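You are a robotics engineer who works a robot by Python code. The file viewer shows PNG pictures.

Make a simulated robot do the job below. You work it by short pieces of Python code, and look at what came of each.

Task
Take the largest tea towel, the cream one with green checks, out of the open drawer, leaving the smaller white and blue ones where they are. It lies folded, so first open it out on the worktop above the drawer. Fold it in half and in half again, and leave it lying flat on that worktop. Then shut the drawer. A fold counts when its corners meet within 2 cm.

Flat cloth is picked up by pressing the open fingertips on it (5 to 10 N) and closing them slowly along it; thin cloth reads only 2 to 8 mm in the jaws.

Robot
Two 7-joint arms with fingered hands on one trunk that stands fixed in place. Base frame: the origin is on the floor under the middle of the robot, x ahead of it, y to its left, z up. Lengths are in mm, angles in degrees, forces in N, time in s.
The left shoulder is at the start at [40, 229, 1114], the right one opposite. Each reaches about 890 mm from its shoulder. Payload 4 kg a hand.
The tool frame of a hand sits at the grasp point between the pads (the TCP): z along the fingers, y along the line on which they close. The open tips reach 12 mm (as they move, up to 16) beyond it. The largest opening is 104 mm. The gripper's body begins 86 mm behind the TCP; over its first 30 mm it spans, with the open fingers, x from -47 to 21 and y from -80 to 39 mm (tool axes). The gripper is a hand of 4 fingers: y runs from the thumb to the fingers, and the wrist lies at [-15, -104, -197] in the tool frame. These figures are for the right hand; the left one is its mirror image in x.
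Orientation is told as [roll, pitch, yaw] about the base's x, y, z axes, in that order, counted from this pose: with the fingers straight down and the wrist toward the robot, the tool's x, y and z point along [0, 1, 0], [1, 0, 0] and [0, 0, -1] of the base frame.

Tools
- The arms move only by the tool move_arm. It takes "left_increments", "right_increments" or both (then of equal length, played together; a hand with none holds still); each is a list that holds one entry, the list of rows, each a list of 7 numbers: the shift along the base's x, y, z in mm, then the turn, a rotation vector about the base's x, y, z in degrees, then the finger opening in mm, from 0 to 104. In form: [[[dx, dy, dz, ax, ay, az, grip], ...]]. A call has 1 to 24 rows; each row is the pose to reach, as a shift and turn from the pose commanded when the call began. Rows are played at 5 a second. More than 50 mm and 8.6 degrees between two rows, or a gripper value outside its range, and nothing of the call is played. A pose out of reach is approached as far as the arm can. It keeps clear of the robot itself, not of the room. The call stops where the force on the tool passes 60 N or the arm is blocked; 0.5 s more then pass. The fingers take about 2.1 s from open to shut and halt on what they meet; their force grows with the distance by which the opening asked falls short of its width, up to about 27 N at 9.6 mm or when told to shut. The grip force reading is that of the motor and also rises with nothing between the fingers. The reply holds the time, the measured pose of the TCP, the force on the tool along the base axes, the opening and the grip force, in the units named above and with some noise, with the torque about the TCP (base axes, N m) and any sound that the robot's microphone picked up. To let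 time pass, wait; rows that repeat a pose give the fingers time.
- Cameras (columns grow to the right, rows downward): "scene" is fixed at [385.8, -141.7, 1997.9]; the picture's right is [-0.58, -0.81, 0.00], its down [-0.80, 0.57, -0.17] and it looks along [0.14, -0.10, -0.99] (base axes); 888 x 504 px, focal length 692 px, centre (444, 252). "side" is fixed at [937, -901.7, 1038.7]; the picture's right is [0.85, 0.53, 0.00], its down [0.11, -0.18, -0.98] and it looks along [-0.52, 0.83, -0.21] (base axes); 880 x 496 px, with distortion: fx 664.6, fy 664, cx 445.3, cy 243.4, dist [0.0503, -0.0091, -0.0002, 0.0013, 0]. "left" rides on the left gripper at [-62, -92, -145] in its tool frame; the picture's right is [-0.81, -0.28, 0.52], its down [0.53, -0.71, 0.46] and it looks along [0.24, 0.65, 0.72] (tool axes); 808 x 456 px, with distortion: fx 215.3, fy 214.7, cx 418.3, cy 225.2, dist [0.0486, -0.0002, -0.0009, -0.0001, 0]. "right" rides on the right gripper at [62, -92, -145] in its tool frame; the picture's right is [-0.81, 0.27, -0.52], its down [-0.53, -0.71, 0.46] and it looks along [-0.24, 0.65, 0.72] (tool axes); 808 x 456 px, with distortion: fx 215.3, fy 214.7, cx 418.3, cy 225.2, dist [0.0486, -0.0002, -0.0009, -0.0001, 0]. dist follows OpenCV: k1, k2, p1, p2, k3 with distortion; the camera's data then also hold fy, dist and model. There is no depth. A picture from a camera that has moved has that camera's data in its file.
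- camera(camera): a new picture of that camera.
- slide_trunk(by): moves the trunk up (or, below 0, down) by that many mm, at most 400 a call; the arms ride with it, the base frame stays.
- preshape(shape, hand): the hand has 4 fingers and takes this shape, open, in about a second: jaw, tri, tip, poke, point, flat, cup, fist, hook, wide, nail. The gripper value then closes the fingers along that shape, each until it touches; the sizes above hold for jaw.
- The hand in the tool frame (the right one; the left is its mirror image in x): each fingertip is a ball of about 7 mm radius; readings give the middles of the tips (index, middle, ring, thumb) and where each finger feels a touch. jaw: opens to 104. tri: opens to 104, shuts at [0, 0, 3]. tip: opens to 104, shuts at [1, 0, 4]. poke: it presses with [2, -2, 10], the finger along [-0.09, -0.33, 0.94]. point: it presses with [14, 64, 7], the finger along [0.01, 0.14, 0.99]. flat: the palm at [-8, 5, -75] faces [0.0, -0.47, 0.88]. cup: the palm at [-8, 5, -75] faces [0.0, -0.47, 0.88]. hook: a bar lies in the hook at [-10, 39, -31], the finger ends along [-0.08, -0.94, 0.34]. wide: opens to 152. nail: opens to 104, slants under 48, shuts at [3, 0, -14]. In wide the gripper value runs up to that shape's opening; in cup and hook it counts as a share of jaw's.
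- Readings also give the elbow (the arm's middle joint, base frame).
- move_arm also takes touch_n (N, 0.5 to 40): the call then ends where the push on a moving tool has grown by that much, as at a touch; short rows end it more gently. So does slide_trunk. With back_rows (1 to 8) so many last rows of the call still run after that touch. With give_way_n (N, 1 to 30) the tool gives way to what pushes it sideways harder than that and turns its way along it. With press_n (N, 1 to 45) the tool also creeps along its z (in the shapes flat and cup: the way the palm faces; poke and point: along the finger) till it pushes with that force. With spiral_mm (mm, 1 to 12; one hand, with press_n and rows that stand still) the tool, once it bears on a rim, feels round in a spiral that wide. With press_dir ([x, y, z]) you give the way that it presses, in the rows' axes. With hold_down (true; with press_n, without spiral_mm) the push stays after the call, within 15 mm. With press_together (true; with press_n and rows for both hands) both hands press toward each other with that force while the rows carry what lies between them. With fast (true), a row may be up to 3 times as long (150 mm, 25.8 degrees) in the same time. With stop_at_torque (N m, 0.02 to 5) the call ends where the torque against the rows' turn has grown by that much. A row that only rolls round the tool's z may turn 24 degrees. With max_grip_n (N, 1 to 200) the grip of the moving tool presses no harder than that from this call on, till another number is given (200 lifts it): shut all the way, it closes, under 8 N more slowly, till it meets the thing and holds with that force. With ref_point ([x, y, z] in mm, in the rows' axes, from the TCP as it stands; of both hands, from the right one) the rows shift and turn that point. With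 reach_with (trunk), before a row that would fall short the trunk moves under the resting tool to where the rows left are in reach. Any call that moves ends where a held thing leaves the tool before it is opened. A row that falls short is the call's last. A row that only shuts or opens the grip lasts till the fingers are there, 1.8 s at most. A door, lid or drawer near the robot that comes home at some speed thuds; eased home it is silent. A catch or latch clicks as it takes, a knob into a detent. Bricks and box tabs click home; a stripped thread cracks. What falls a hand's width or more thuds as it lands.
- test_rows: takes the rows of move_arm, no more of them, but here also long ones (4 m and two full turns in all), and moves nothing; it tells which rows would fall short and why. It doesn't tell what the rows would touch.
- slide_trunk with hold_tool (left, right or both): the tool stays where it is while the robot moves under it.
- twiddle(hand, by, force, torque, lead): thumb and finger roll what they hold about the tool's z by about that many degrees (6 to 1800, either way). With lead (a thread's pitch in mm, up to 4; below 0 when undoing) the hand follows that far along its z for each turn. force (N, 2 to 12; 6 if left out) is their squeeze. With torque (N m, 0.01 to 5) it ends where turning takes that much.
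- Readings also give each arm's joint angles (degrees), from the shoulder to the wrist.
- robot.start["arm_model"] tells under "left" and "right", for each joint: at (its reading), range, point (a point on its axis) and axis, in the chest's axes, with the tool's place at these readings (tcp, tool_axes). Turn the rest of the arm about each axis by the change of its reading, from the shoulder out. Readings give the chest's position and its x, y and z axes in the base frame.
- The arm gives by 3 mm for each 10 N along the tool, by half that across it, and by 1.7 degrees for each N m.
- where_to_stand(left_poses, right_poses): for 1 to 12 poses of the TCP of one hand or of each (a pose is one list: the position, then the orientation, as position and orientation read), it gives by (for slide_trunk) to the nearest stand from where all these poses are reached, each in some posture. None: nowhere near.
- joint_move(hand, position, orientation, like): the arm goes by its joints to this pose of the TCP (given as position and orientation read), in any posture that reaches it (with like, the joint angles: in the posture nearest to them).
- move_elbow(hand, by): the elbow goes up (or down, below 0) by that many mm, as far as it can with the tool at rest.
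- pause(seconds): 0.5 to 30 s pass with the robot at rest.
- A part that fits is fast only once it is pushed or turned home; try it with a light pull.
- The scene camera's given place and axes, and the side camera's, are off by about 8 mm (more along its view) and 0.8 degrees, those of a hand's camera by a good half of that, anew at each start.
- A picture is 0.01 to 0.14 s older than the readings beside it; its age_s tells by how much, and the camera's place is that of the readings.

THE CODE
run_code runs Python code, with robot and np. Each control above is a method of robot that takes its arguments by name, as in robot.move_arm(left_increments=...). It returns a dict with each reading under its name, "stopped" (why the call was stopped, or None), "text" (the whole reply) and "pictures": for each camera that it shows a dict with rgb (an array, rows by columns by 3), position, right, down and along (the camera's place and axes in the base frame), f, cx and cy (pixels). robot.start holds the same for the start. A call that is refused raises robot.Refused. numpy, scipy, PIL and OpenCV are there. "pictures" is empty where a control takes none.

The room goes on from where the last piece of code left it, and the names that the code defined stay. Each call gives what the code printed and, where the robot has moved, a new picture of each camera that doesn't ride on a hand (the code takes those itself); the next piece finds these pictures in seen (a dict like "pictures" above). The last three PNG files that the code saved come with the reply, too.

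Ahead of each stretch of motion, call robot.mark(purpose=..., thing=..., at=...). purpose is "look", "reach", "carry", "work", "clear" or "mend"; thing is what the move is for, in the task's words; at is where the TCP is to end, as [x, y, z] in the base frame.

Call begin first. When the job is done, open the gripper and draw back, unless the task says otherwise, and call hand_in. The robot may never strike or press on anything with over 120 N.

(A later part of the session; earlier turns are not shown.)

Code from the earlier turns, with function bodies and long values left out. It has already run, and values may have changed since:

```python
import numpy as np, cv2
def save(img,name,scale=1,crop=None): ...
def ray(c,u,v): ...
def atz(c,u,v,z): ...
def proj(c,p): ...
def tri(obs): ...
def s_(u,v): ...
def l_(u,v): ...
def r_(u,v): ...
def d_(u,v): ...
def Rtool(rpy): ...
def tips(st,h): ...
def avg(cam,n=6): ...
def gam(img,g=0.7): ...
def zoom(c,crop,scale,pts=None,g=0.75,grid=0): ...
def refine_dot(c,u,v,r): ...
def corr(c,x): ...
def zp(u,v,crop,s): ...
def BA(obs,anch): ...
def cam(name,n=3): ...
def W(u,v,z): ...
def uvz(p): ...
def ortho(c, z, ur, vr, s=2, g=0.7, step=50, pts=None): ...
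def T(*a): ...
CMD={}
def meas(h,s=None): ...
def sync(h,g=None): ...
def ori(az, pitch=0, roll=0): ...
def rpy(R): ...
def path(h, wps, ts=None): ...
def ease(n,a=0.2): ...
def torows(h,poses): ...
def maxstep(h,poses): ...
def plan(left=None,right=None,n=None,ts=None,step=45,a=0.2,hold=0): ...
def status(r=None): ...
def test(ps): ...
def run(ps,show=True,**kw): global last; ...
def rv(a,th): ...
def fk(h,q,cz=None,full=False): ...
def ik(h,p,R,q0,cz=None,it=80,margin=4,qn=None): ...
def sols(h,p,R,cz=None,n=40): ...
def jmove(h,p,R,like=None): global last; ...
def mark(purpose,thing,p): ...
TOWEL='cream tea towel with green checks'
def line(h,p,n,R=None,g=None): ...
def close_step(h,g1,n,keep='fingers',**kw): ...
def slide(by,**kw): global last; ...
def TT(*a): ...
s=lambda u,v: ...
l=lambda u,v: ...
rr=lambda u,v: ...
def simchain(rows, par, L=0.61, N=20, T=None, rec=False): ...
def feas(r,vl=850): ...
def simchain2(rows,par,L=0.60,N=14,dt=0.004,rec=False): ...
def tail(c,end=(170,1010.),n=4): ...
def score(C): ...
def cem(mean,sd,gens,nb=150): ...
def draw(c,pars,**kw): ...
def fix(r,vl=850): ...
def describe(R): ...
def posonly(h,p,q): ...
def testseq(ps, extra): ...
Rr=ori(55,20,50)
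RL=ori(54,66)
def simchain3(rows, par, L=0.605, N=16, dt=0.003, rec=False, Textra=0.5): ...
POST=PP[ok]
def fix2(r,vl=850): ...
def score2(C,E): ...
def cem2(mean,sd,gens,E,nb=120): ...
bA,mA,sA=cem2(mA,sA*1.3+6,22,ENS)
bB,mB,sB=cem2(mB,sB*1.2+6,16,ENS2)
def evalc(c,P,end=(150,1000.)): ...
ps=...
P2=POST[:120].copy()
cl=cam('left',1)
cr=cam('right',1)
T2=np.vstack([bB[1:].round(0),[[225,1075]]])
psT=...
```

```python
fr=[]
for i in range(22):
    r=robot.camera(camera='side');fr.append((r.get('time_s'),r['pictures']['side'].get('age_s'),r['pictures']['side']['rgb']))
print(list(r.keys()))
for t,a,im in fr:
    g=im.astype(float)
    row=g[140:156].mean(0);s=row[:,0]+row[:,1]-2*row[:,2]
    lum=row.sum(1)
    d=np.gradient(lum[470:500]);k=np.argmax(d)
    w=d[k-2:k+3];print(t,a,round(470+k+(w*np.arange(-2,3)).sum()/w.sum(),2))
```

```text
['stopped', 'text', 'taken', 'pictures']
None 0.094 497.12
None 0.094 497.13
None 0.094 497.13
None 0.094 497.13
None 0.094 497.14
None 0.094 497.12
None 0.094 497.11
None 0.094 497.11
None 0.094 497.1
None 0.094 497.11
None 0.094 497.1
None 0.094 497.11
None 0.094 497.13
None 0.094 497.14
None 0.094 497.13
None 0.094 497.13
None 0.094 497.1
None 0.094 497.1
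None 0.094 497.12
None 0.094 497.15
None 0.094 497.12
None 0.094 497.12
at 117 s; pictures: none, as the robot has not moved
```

```python
psT={'left':[(W(u,848,z),RL,0) for u,z in T2],'right':[(W(u,453,z),Rr,0) for u,z in T2]}
print(maxstep('left',psT['left']),maxstep('right',psT['right']))
mark('work',TOWEL,(225,848,1075))
r=run(psT,fast=True)
print(r['text'][:300])
```

```text
(np.float64(148.00337833982033), np.float64(1.2507370533979341e-14)) (np.float64(148.00337833982033), np.float64(9.469224153839554e-15))
t 121.4 chest z 1296.9
left uvz [ 223.7  848.2 1074.1] rpy [0.2, -66.1, 8.9] F [ 0.2 -0.4 -0.3] w 3.4 gf 27.0 elbow [-101.1  402.7 1024.9] q [26.8, 21.8, 4.5, 73.2, -23.2, 1.9, 41.1]
right uvz [ 225.6  454.3 1074.8] rpy [51.9, -12.6, -5.6] F [0.1 1.1 0. ] w 0.9 gf 27.0 elbow [ 470.2   44.5 1204.1] q [75.0, 16.6, -99.9, 117.5, -0.2, -66.3, 142.0]
time_s: 121.4
left_position: [756.4, 444.2, 1074.1]
left_orientation: [0.2, -66.1, 8.9]
left_wrist_force: [-0.1, -0.4, -0.3]
left_wrist_torque: [0.01, 0.03, -0.01]
left_gripper_width: 3.4
left_grasp_force: 27.0
left_shape: jaw
left_fingertips: [[-4.6, 9.7, 4.4], [10.8, 9.9, 4.1], [27.6, 2.5, -0.5],
at 121 s; pictures: scene, side
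```

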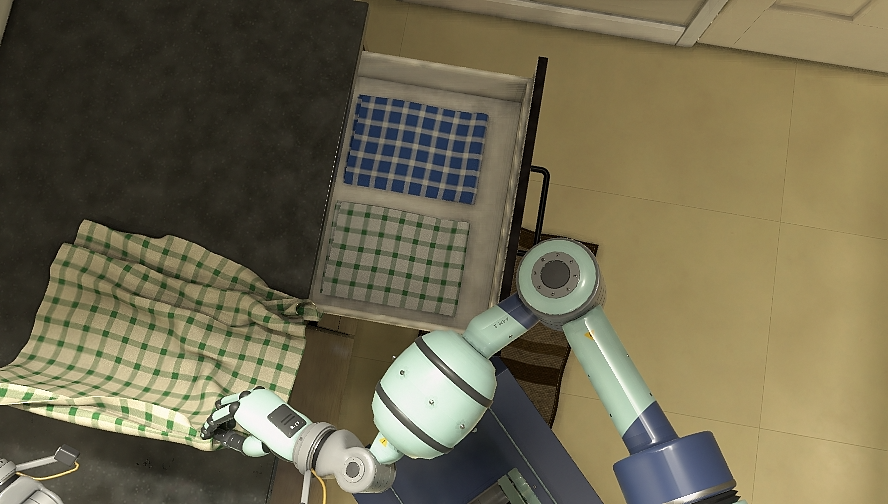

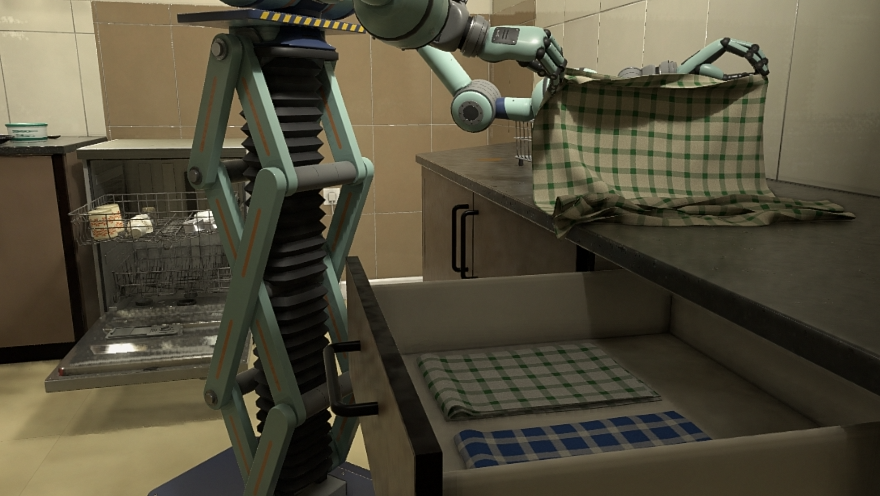

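```python
print(r['text'][:2500])
c1=cam('scene',3)
save(ortho(c1,862,(50,800),(300,950),1.3),'a_o.png')
print(robot.start['arm_model']['right'])
```

```text
time_s: 121.4
left_position: [756.4, 444.2, 1074.1]
left_orientation: [0.2, -66.1, 8.9]
left_wrist_force: [-0.1, -0.4, -0.3]
left_wrist_torque: [0.01, 0.03, -0.01]
left_gripper_width: 3.4
left_grasp_force: 27.0
left_shape: jaw
left_fingertips: [[-4.6, 9.7, 4.4], [10.8, 9.9, 4.1], [27.6, 2.5, -0.5], [3.2, 0.6, -1.0]]
left_joint angles: [26.8, 21.8, 4.5, 73.2, -23.2, 1.9, 41.1]
left_elbow: [212.0, 357.0, 1024.9]
right_position: [480.2, 163.4, 1074.8]
right_orientation: [51.9, -12.6, -5.6]
right_wrist_force: [0.8, 0.7, 0.0]
right_wrist_torque: [0.0, 0.02, 0.01]
right_gripper_width: 0.9
right_grasp_force: 27.0
right_shape: jaw
right_fingertips: [[8.4, 9.6, 4.7], [-10.6, 3.6, 0.5], [-26.1, 2.9, 0.2], [-1.6, 4.4, -0.9]]
right_joint angles: [75.0, 16.6, -99.9, 117.5, -0.2, -66.3, 142.0]
right_elbow: [365.0, -299.7, 1204.1]
left joints allow a turn about the tool's z of: [290.0, -50.0]
right joints allow a turn about the tool's z of: [110.0, -70.0]
trunk travel left (down, up): [-502.0, 5.0]
chest position: [18.4, 0.7, 1296.9]
chest axes: [[0.9999, -0.0002, -0.0142], [0.0002, 1.0, 0.0], [0.0142, 0.0, 0.9999]]
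{'at': [-5.38, 115.02, -5.14, 122.47, 77.33, -37.67, 47.69], 'range': [[-66.0, 170.0], [-23.0, 147.0], [-147.0, 147.0], [2.0, 144.0], [-164.0, 164.0], [-115.0, 115.0], [-172.0, 172.0]], 'point': [[24.9, -157.9, 0.7], [24.9, -228.9, 0.7], [28.4, -322.5, 44.3], [66.6, -542.2, 141.1], [165.8, -520.2, 112.7], [340.3, -422.7, 35.0], [374.6, -422.5, -8.0]], 'axis': [[0.0, -1.0, 0.0], [-0.9968, 0.0, 0.0802], [0.0339, -0.9061, 0.4216], [0.1618, 0.4213, 0.8924], [0.8138, 0.4545, -0.3621], [0.58, -0.6733, 0.4585], [0.6225, 0.0034, -0.7826]], 'slides': [False, False, False, False, False, False, False], 'tcp': [449.9, -406.9, -159.4], 'tool_axes': [[-0.0019, 1.0, 0.0028], [0.9997, 0.0018, 0.0262], [0.0262, 0.0029, -0.9997]]}
at 124 s; pictures: a_o.png
```

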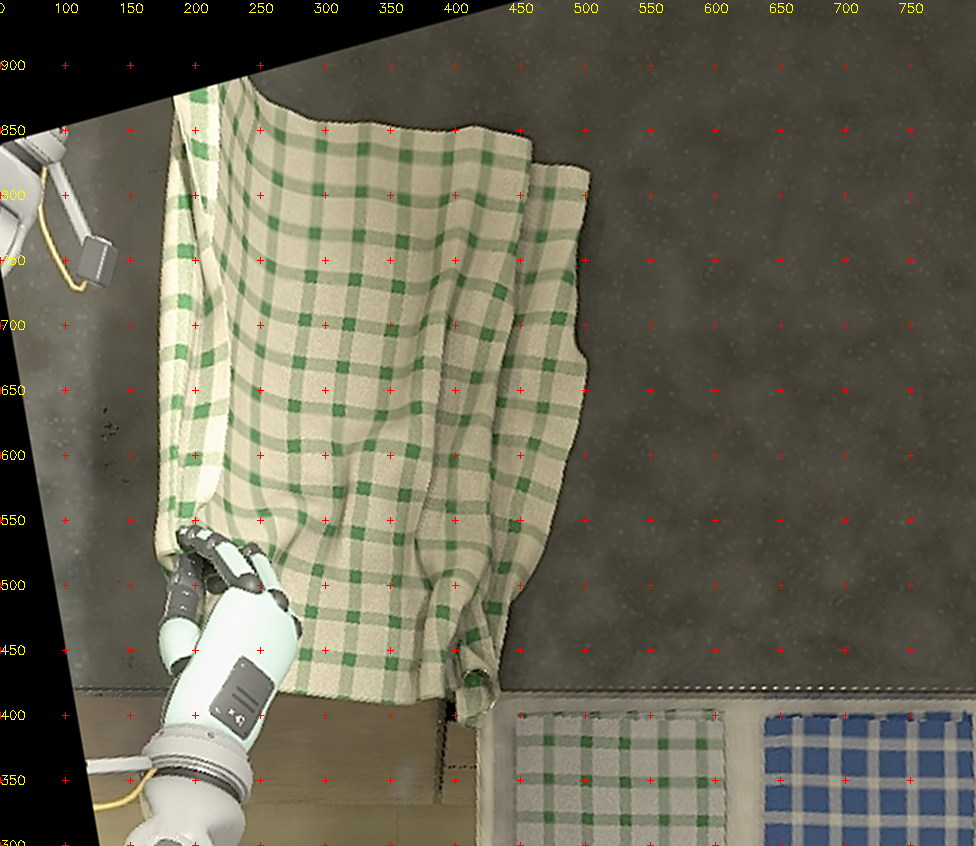

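```python
ps=plan(left=[((40,866,1135),ori(62,38),0)],right=[((35,472,1150),ori(55,20,25),0)],n=10)
test(ps)
mark('mend',TOWEL,(40,866,1135))
r=run(ps)
c1=cam('scene',1)
save(ortho(c1,862,(50,800),(300,950),1.3),'a_o.png')
```

```text
10 rows: every row is in reach
left fingertips at the last pose, as now bent (base frame): [[648.0, 583.0, 1138.0], [643.0, 599.0, 1138.0], [631.0, 612.0, 1137.0], [635.0, 588.0, 1136.0]]
right fingertips at the last pose, as now bent (base frame): [[368.0, 319.0, 1153.0], [364.0, 300.0, 1145.0], [366.0, 286.0, 1138.0], [362.0, 308.0, 1152.0]]
t 126.8 chest z 1297.5
left uvz [  38.9  864.  1136.2] rpy [0.3, -37.8, 17.1] F [ 0.   0.  -0.4] w 3.4 gf 27.6 elbow [-316.1  468.3 1207.7] q [20.9, 73.3, -16.5, 93.8, 23.8, -32.6, 52.8]
right uvz [  37.1  473.  1148.9] rpy [26.5, -18.3, 1.3] F [-0.3 -0.4  0. ] w 0.8 gf 27.1 elbow [ 294.8  195.3 1263.9] q [83.7, -22.1, -90.0, 102.7, 23.4, -100.0, 120.1]
at 127 s; pictures: scene, side, a_o.png
```

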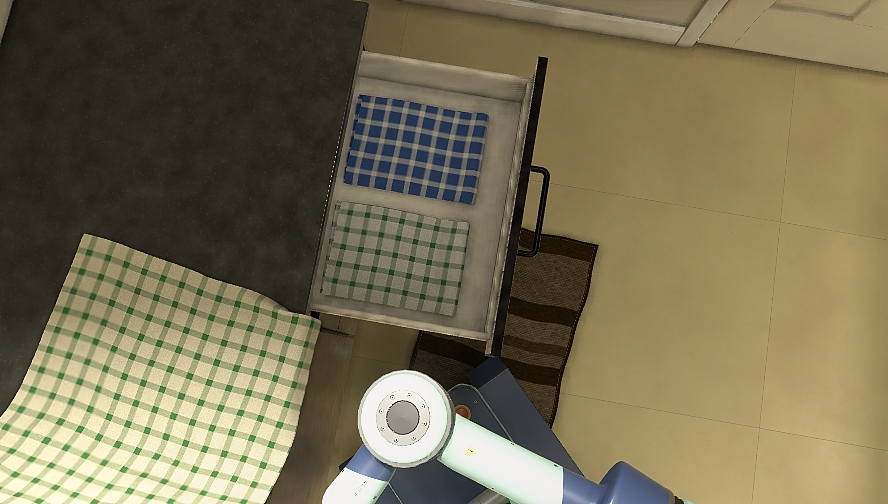

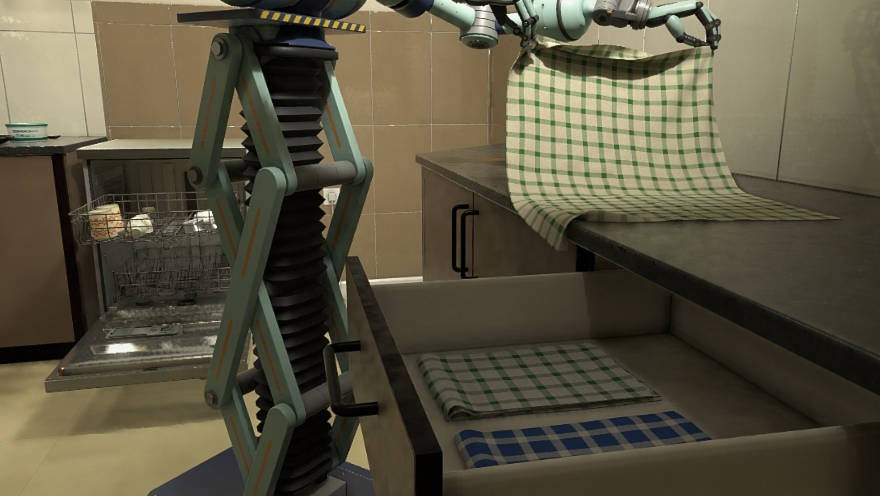

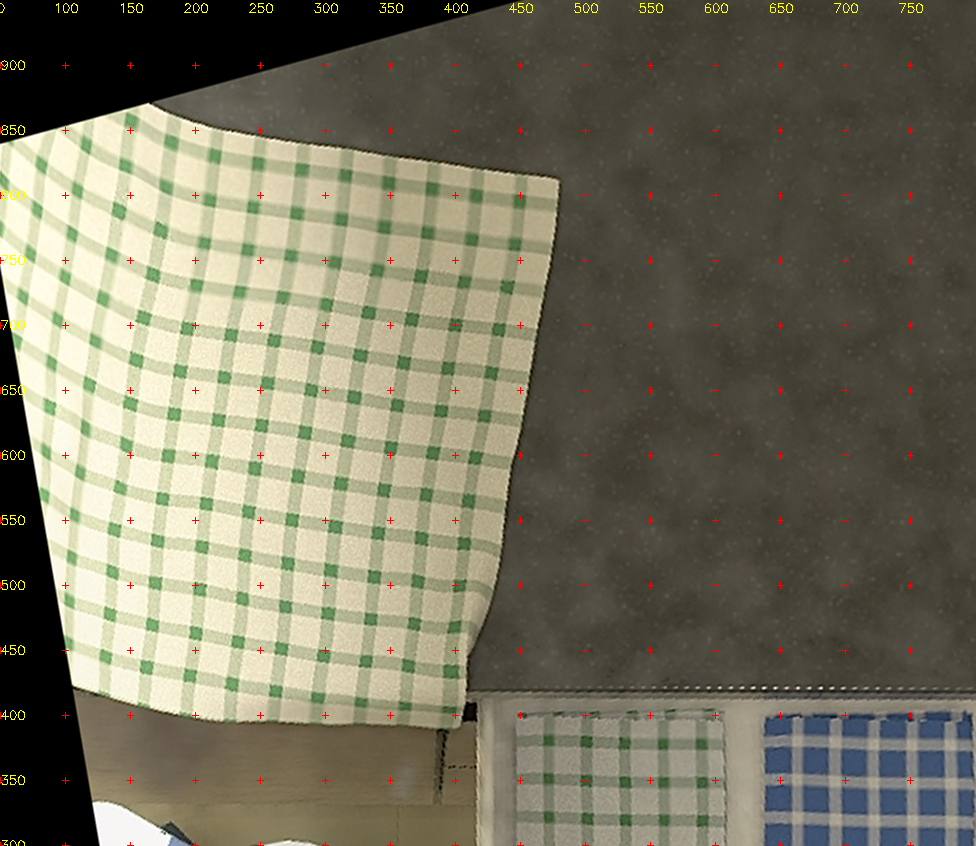

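```python
ps=plan(left=[((80,852,1080),ori(60,30),0),((170,820,1000),ori(58,18),0)],right=[((115,470,1130),ori(55,20,20),0),((235,468,1025),ori(58,15,12),0)],n=8)
test(ps)
print(robot.where_to_stand(left_poses=[[*W(288,772,876),*rpy(ori(54,8))],[*W(435,815,876),*rpy(ori(48,33))],[*W(20,866,876),*rpy(ori(90,8))]],right_poses=[[*W(383,464,876),*rpy(ori(60,10,8))],[*W(570,522,876),*rpy(ori(60,14,8))],[*W(30,470,876),*rpy(ori(70,10,8))]])['text'])
mark('work',TOWEL,(288,772,876))
r=run(ps)
r=robot.slide_trunk(by=-175,hold_tool='both');last=r;print(r['stopped']);status()
```

```text
8 rows: every row is in reach
left fingertips at the last pose, as now bent (base frame): [[708.0, 459.0, 999.0], [704.0, 474.0, 999.0], [693.0, 488.0, 1001.0], [696.0, 464.0, 1001.0]]
right fingertips at the last pose, as now bent (base frame): [[506.0, 177.0, 1025.0], [504.0, 156.0, 1022.0], [507.0, 141.0, 1019.0], [502.0, 165.0, 1027.0]]
by: None
t 130.0 chest z 1295.5
left uvz [168.2 817.9 999.1] rpy [0.1, -18.1, 13.0] F [-0.6 -0.1 -1. ] w 3.4 gf 27.5 elbow [-195.9  496.2 1141.3] q [41.2, 51.5, -35.6, 80.9, 30.4, -48.1, 36.9]
right uvz [ 235.8  469.3 1025.6] rpy [12.7, -14.7, 9.5] F [-0.4 -0.5  0.3] w 0.8 gf 26.8 elbow [ 428.5  104.1 1220.5] q [77.6, 5.1, -97.1, 105.1, 21.9, -78.7, 102.4]
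None
t 133.3 chest z 1122.7
left uvz [ 169.7  817.  1001.6] rpy [0.1, -18.1, 13.1] F [-0.3 -0.4  0.3] w 3.4 gf 26.8 elbow [-184.1  522.  1035. ] q [59.2, 54.1, -34.6, 85.3, 40.9, -67.2, 29.5]
right uvz [ 237.1  469.3 1026.6] rpy [12.7, -14.9, 9.5] F [-0.4  0.2 -0.5] w 0.8 gf 26.7 elbow [ 433.5  109.4 1148.3] q [93.7, 4.9, -82.6, 107.3, 42.9, -86.4, 94.6]
at 133 s; pictures: scene, side
```

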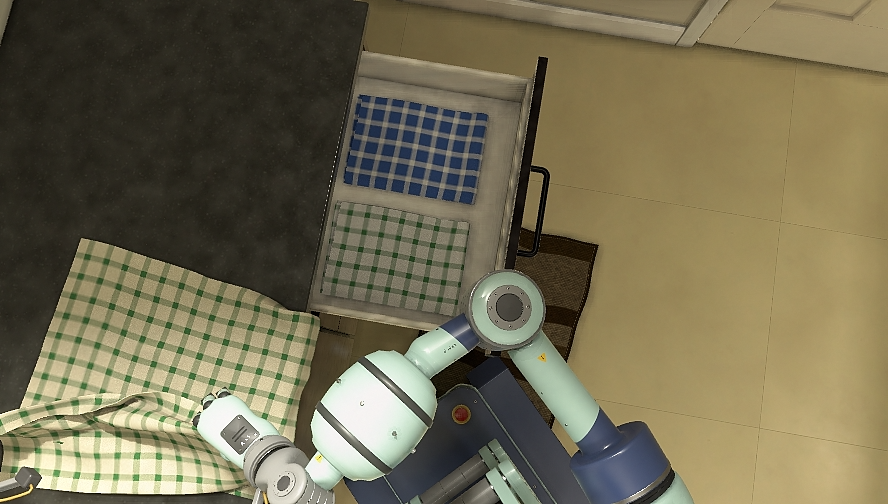

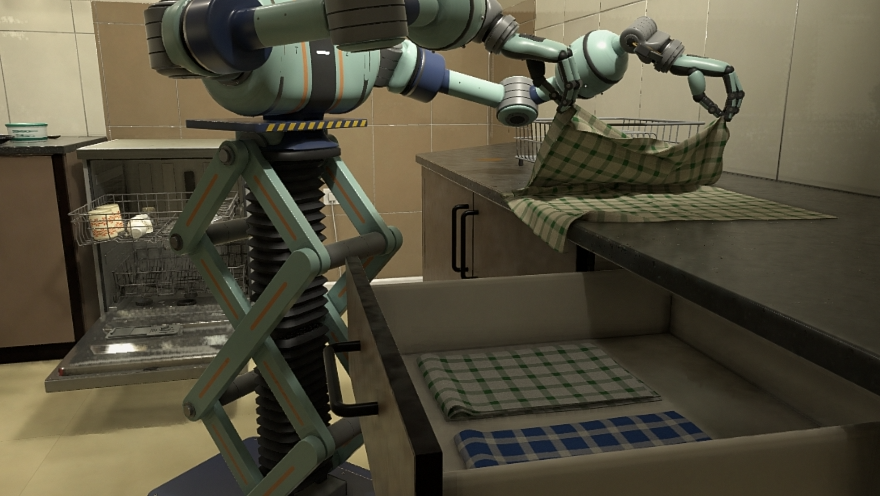

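```python
for h in ('left','right'): sync(h,0)
for p,R in [((435,815,876),ori(48,33)),((435,815,876),ori(48,40)),((420,805,876),ori(48,33)),((410,800,876),ori(48,33)),((288,772,876),ori(54,8)),((288,772,876),ori(54,14))]:
    r=robot.test_rows(left_increments=[torows('left',[(W(*p),R,0)])]);print(p,r['text'].split('left fingertips')[0])
c1=cam('scene',2)
save(ortho(c1,862,(50,800),(300,950),1.3),'a_o.png')
q=np.array(last['left_joint angles']);p,Rt,pts,axs=fk('left',q,full=True);print(np.array([uvz(x) for x in pts]).round(0),uvz(p))
print(tips(last,'left'),tips(last,'right'))
```

```text
(435, 815, 876) every row is in reach

(435, 815, 876) every row is in reach

(420, 805, 876) every row is in reach

(410, 800, 876) every row is in reach

(288, 772, 876) every row is in reach

(288, 772, 876) every row is in reach

[[ -83.  140. 1123.]
 [-133.  191. 1123.]
 [-155.  287. 1092.]
 [-182.  521. 1034.]
 [-110.  590. 1069.]
 [  60.  679. 1164.]
 [  84.  718. 1133.]] [ 159.   808.8 1010.8]
[[ 707.4547442   458.12731443 1000.42366729]
 [ 704.87229452  473.95294862 1001.32934719]
 [ 691.99320833  487.58083535 1002.89773557]
 [ 695.7017416   463.59708776 1002.3623549 ]] [[ 506.46587852  177.20200216 1026.93500662]
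 [ 504.73449928  156.50335778 1024.80229783]
 [ 507.36382091  141.54544292 1021.6120861 ]
 [ 503.36370298  165.45446241 1029.38690724]]
at 134 s; pictures: scene, side, a_o.png
```

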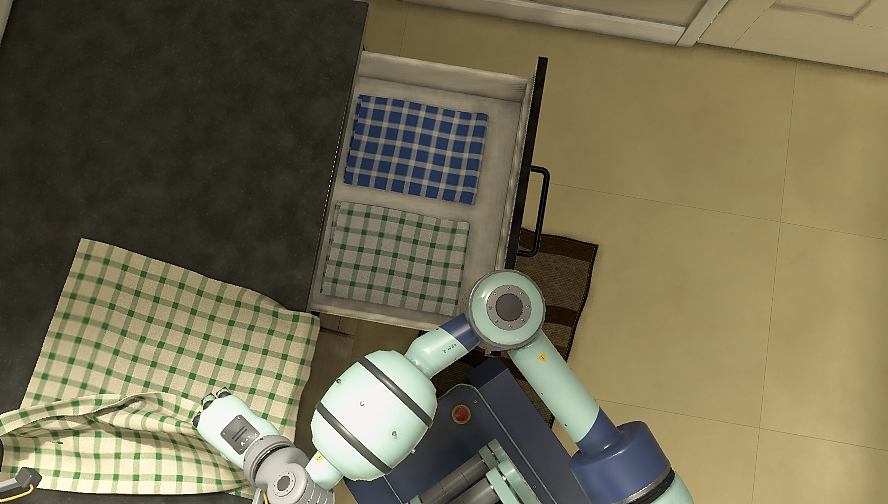

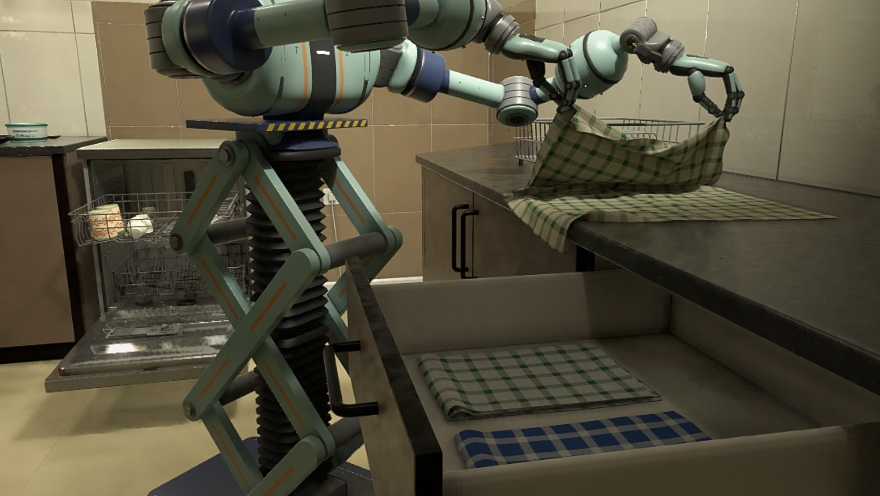

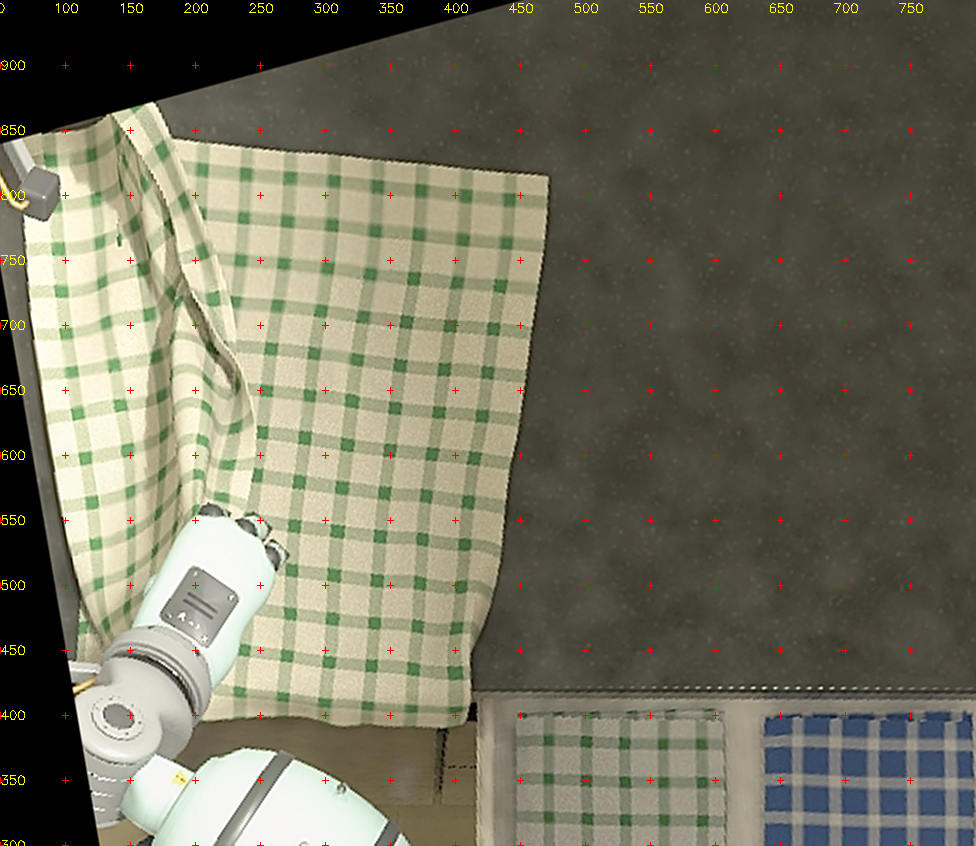

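```python
ps=plan(left=[((245,790,965),ori(56,14),0),((292,773,892),ori(54,14),0)],right=[((325,468,970),ori(59,12,10),0),((385,469,892),ori(60,10,8),0)],n=7)
test(ps)
r=robot.test_rows(left_increments=[torows('left',[(W(450,820,876),ori(48,37),0)])]);print(r['text'].split('left fingertips')[0])
r=run(ps)
if not r['stopped']:
    ps=plan(left=[((292,773,872),None,0)],right=[((385,469,872),None,0)],n=4,a=0.01)
    r=run(ps,touch_n=2.5)
c1=cam('scene',1)
save(ortho(c1,862,(50,800),(300,950),1.3),'a_o.png')
```

```text
7 rows: every row is in reach
left fingertips at the last pose, as now bent (base frame): [[763.0, 340.0, 889.0], [761.0, 356.0, 889.0], [750.0, 371.0, 891.0], [752.0, 347.0, 892.0]]
right fingertips at the last pose, as now bent (base frame): [[611.0, 73.0, 890.0], [609.0, 52.0, 889.0], [613.0, 37.0, 886.0], [608.0, 61.0, 893.0]]
left hand would fall short: row 1 (row 1: the arm is stretched; short by 13.0 mm and 1.0 degrees; the last pose is in reach with the trunk moved by -50.0 mm; with reach_with the robot looks for a place from which the rows are in reach)

t 135.6 chest z 1124.9
left uvz [291.8 773.6 891.1] rpy [-0.2, -13.9, 9.4] F [-0.9  0.1  0.8] w 3.6 gf 27.3 elbow [-87.8 505.4 991.1] q [57.2, 37.3, -41.1, 74.7, 30.1, -62.1, 33.5]
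right uvz [384.2 467.8 891. ] rpy [8.1, -10.0, 13.9] F [0.1 1.2 0.1] w 0.8 gf 26.8 elbow [ 483.1   37.2 1076.9] q [81.7, 19.6, -89.0, 97.7, 38.9, -64.6, 76.6]

STOPPED stopped in row 4 (left hand): the force on the tool changed by as much as was asked; the commanded pose now lies on the row's line, as far along as the tool got
t 137.2 chest z 1118.9
left uvz [292.  772.8 874.5] rpy [-0.1, -13.9, 9.4] F [0.3 0.8 0.6] w 3.6 gf 27.3 elbow [-90.  503.7 981.9] q [56.3, 37.1, -41.1, 74.5, 29.5, -61.1, 33.7]
right uvz [385.5 468.5 875.1] rpy [8.1, -10.0, 13.8] F [0.2 0.2 1.2] w 0.8 gf 26.7 elbow [ 486.9   39.  1069.7] q [81.8, 19.4, -90.8, 97.2, 38.1, -63.3, 78.0]
at 137 s; pictures: scene, side, a_o.png
```

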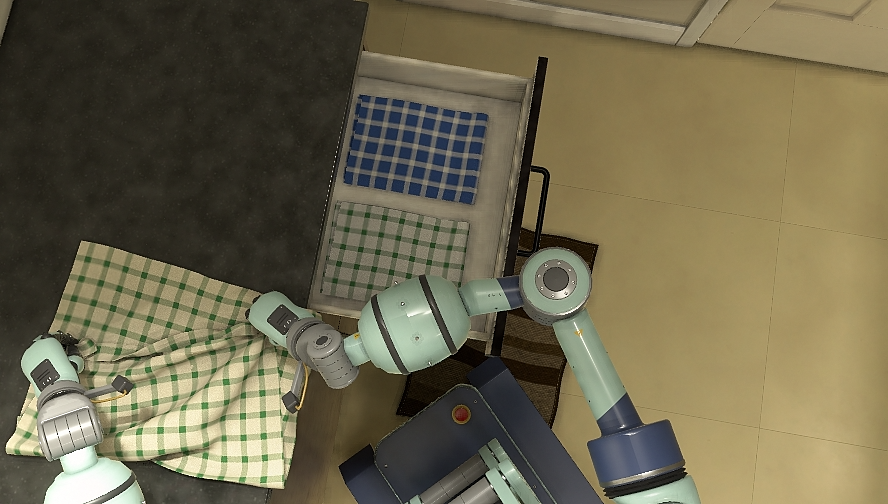

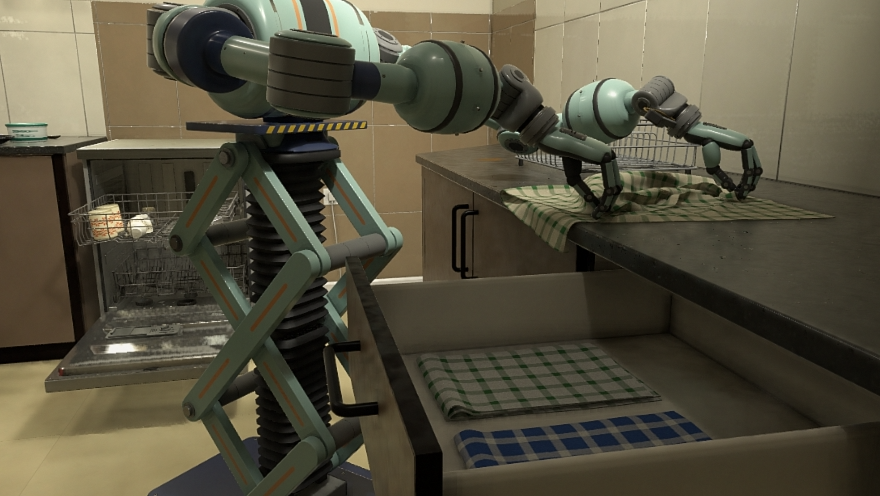

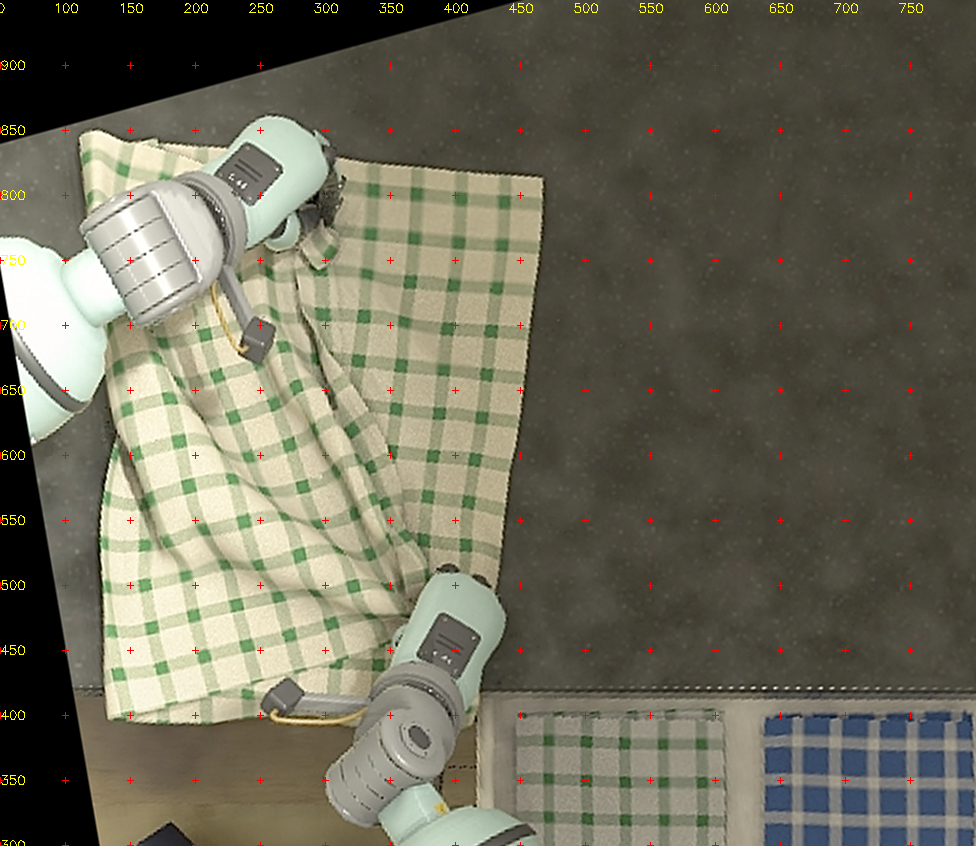

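```python
zl=uvz(CMD['left'][0])[2];zr=uvz(CMD['right'][0])[2]
ps=plan(left=[((364,794,zl),ori(51,24),0)],right=[((473,495,zr),ori(62,10,8),0)],n=6)
ps={h:[tuple(CMD[h])]*2+p for h,p in ps.items()}
mark('work',TOWEL,(436,815,875))
r=run(ps,press_n=3,press_dir=[0,0,-1])
c1=cam('scene',1)
save(ortho(c1,862,(50,800),(300,950),1.3),'a_o.png')
```

```text
t 139.6 chest z 1118.9
left uvz [363.  794.4 874.5] rpy [0.0, -23.8, 5.9] F [-0.  -0.3  1.1] w 3.6 gf 27.1 elbow [-32.3 488.5 975.2] q [59.4, 28.0, -42.1, 60.3, 21.8, -45.2, 32.2]
right uvz [470.9 493.7 873.2] rpy [8.1, -9.7, 15.9] F [-1.1  0.2  2.1] w 0.8 gf 26.9 elbow [ 488.3   34.1 1074.5] q [82.0, 20.4, -89.0, 81.1, 48.0, -50.8, 60.5]
at 140 s; pictures: scene, side, a_o.png
```

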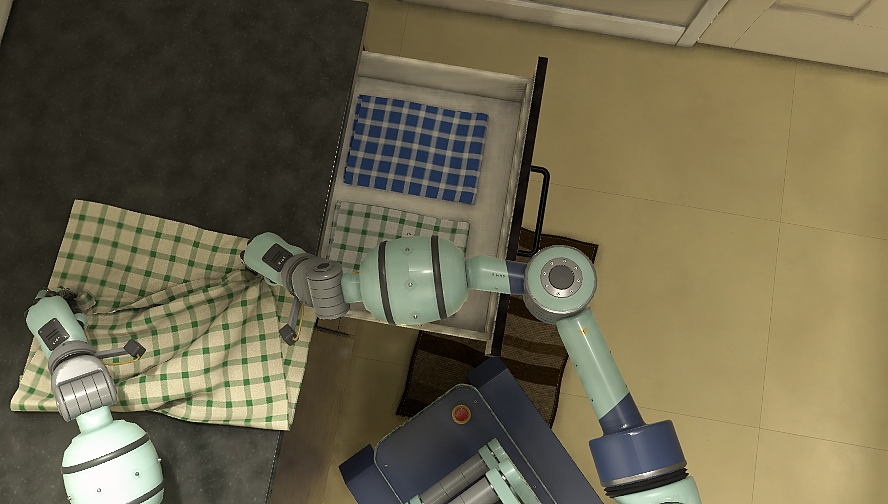

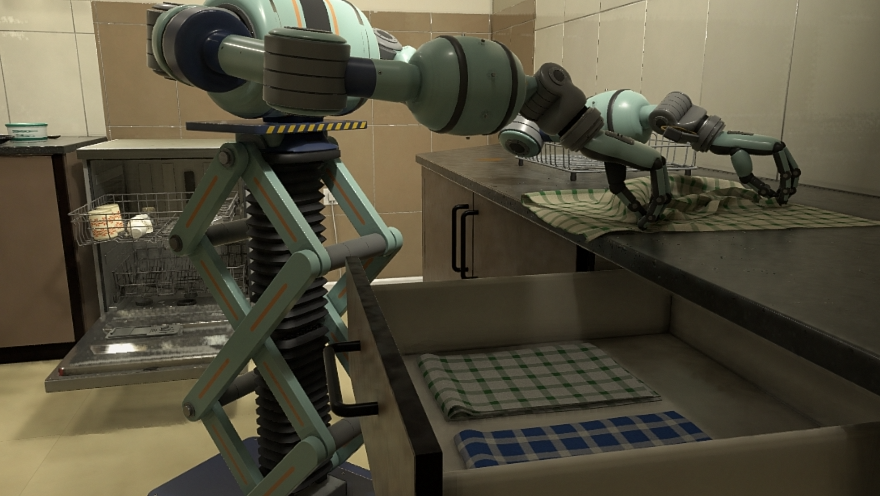

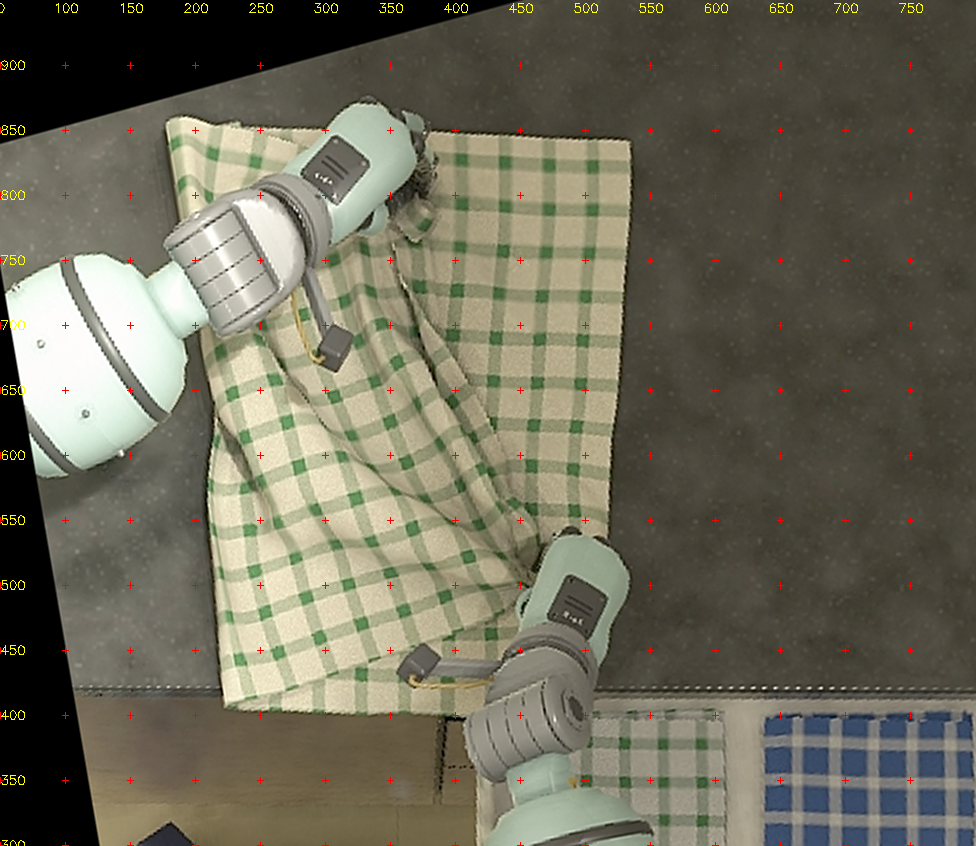

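```python
for u,pt in [(456,40),(448,40),(444,38),(440,36)]:
    r=robot.test_rows(left_increments=[torows('left',[(W(u,815,874),ori(47,pt),0)])]);print(u,pt,r['text'].split('left fingertips')[0][:110])
```

```text
456 40 left hand would fall short: row 1 (row 1: the arm is stretched; short by 11.0 mm and 2.0 degrees; the last pos
448 40 left hand would fall short: row 1 (row 1: the arm is stretched; short by 4.0 mm and 0.0 degrees; the last pose
444 38 every row is in reach

440 36 every row is in reach
at 140 s; pictures: scene, side
```

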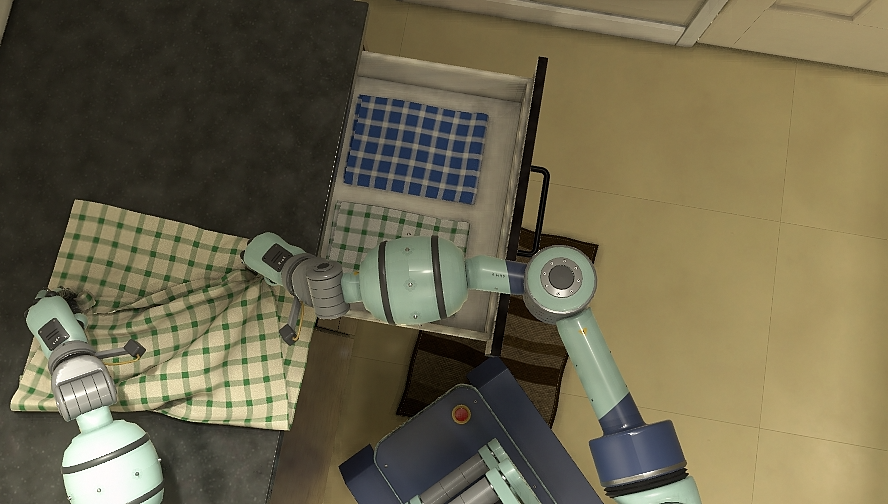

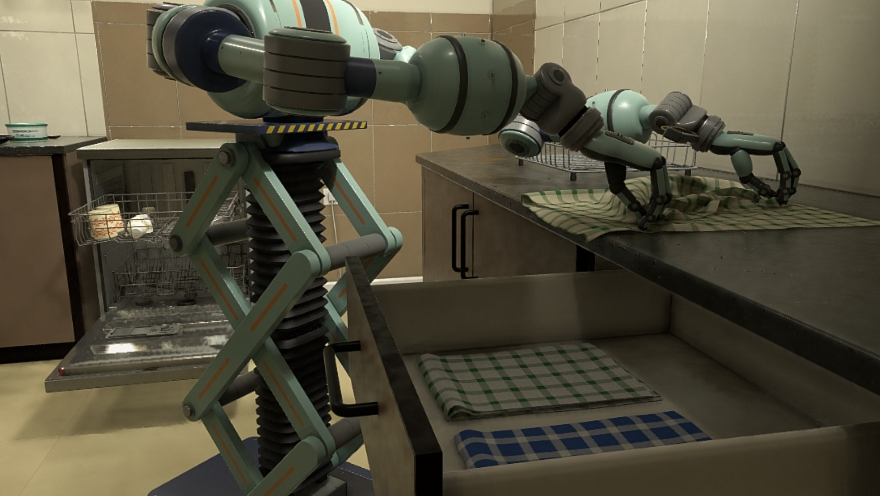

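```python
pl=uvz(CMD['left'][0]);pr=uvz(CMD['right'][0]);print(pl,pr)
R_=ori(52,21)
ps={'left':[(W(359,794,886),CMD['left'][1],0),(W(345,794,888),ori(51.5,22.5),0),(W(333,795,883),R_,0),(W(332,795,875.5),R_,0)]}
r=run(ps)
zl=uvz(CMD['left'][0])[2];zr=uvz(CMD['right'][0])[2]
ps=plan(left=[((441,815,zl),ori(47,37),0)],right=[((596,522,zr),ori(62,14,8),0)],n=8)
test(ps)
ps={h:[tuple(CMD[h])]*2+p for h,p in ps.items()}
r=run(ps,press_n=3,press_dir=[0,0,-1])
c1=cam('scene',1)
save(ortho(c1,862,(50,800),(300,950),1.3),'a_o.png')
```

```text
[363.  794.4 874.5] [470.9 493.7 873.2]
t 140.9 chest z 1119.0
left uvz [331.9 795.5 875.9] rpy [0.2, -21.5, 7.1] F [-0.1  0.2  2.4] w 3.6 gf 26.9 elbow [-57.2 496.1 974.9] q [57.5, 31.9, -40.9, 65.9, 23.9, -49.7, 32.1]
right uvz [471.6 493.7 873.2] rpy [8.1, -9.8, 15.8] F [-0.2  0.4  2.1] w 0.8 gf 27.3 elbow [ 489.5   31.3 1075. ] q [82.0, 20.4, -89.1, 81.2, 47.9, -50.8, 60.6]
8 rows: every row is in reach
left fingertips at the last pose, as now bent (base frame): [[898.0, 263.0, 877.0], [898.0, 279.0, 877.0], [888.0, 295.0, 876.0], [887.0, 271.0, 875.0]]
right fingertips at the last pose, as now bent (base frame): [[800.0, -38.0, 871.0], [798.0, -59.0, 871.0], [802.0, -75.0, 869.0], [797.0, -50.0, 875.0]]
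t 143.4 chest z 1119.0
left uvz [440.7 816.4 873.9] rpy [0.0, -36.9, 1.9] F [-0.2 -0.5  1.2] w 3.6 gf 27.2 elbow [  43.6  464.8 1001.1] q [65.6, 14.9, -41.0, 33.0, 12.7, -18.1, 31.4]
right uvz [596.4 522.7 872. ] rpy [8.3, -13.5, 15.9] F [-1.   0.1  2.5] w 0.8 gf 27.2 elbow [ 473.7   59.4 1065.1] q [80.9, 15.6, -84.9, 52.0, 65.3, -36.6, 30.7]
at 144 s; pictures: scene, side, a_o.png
```

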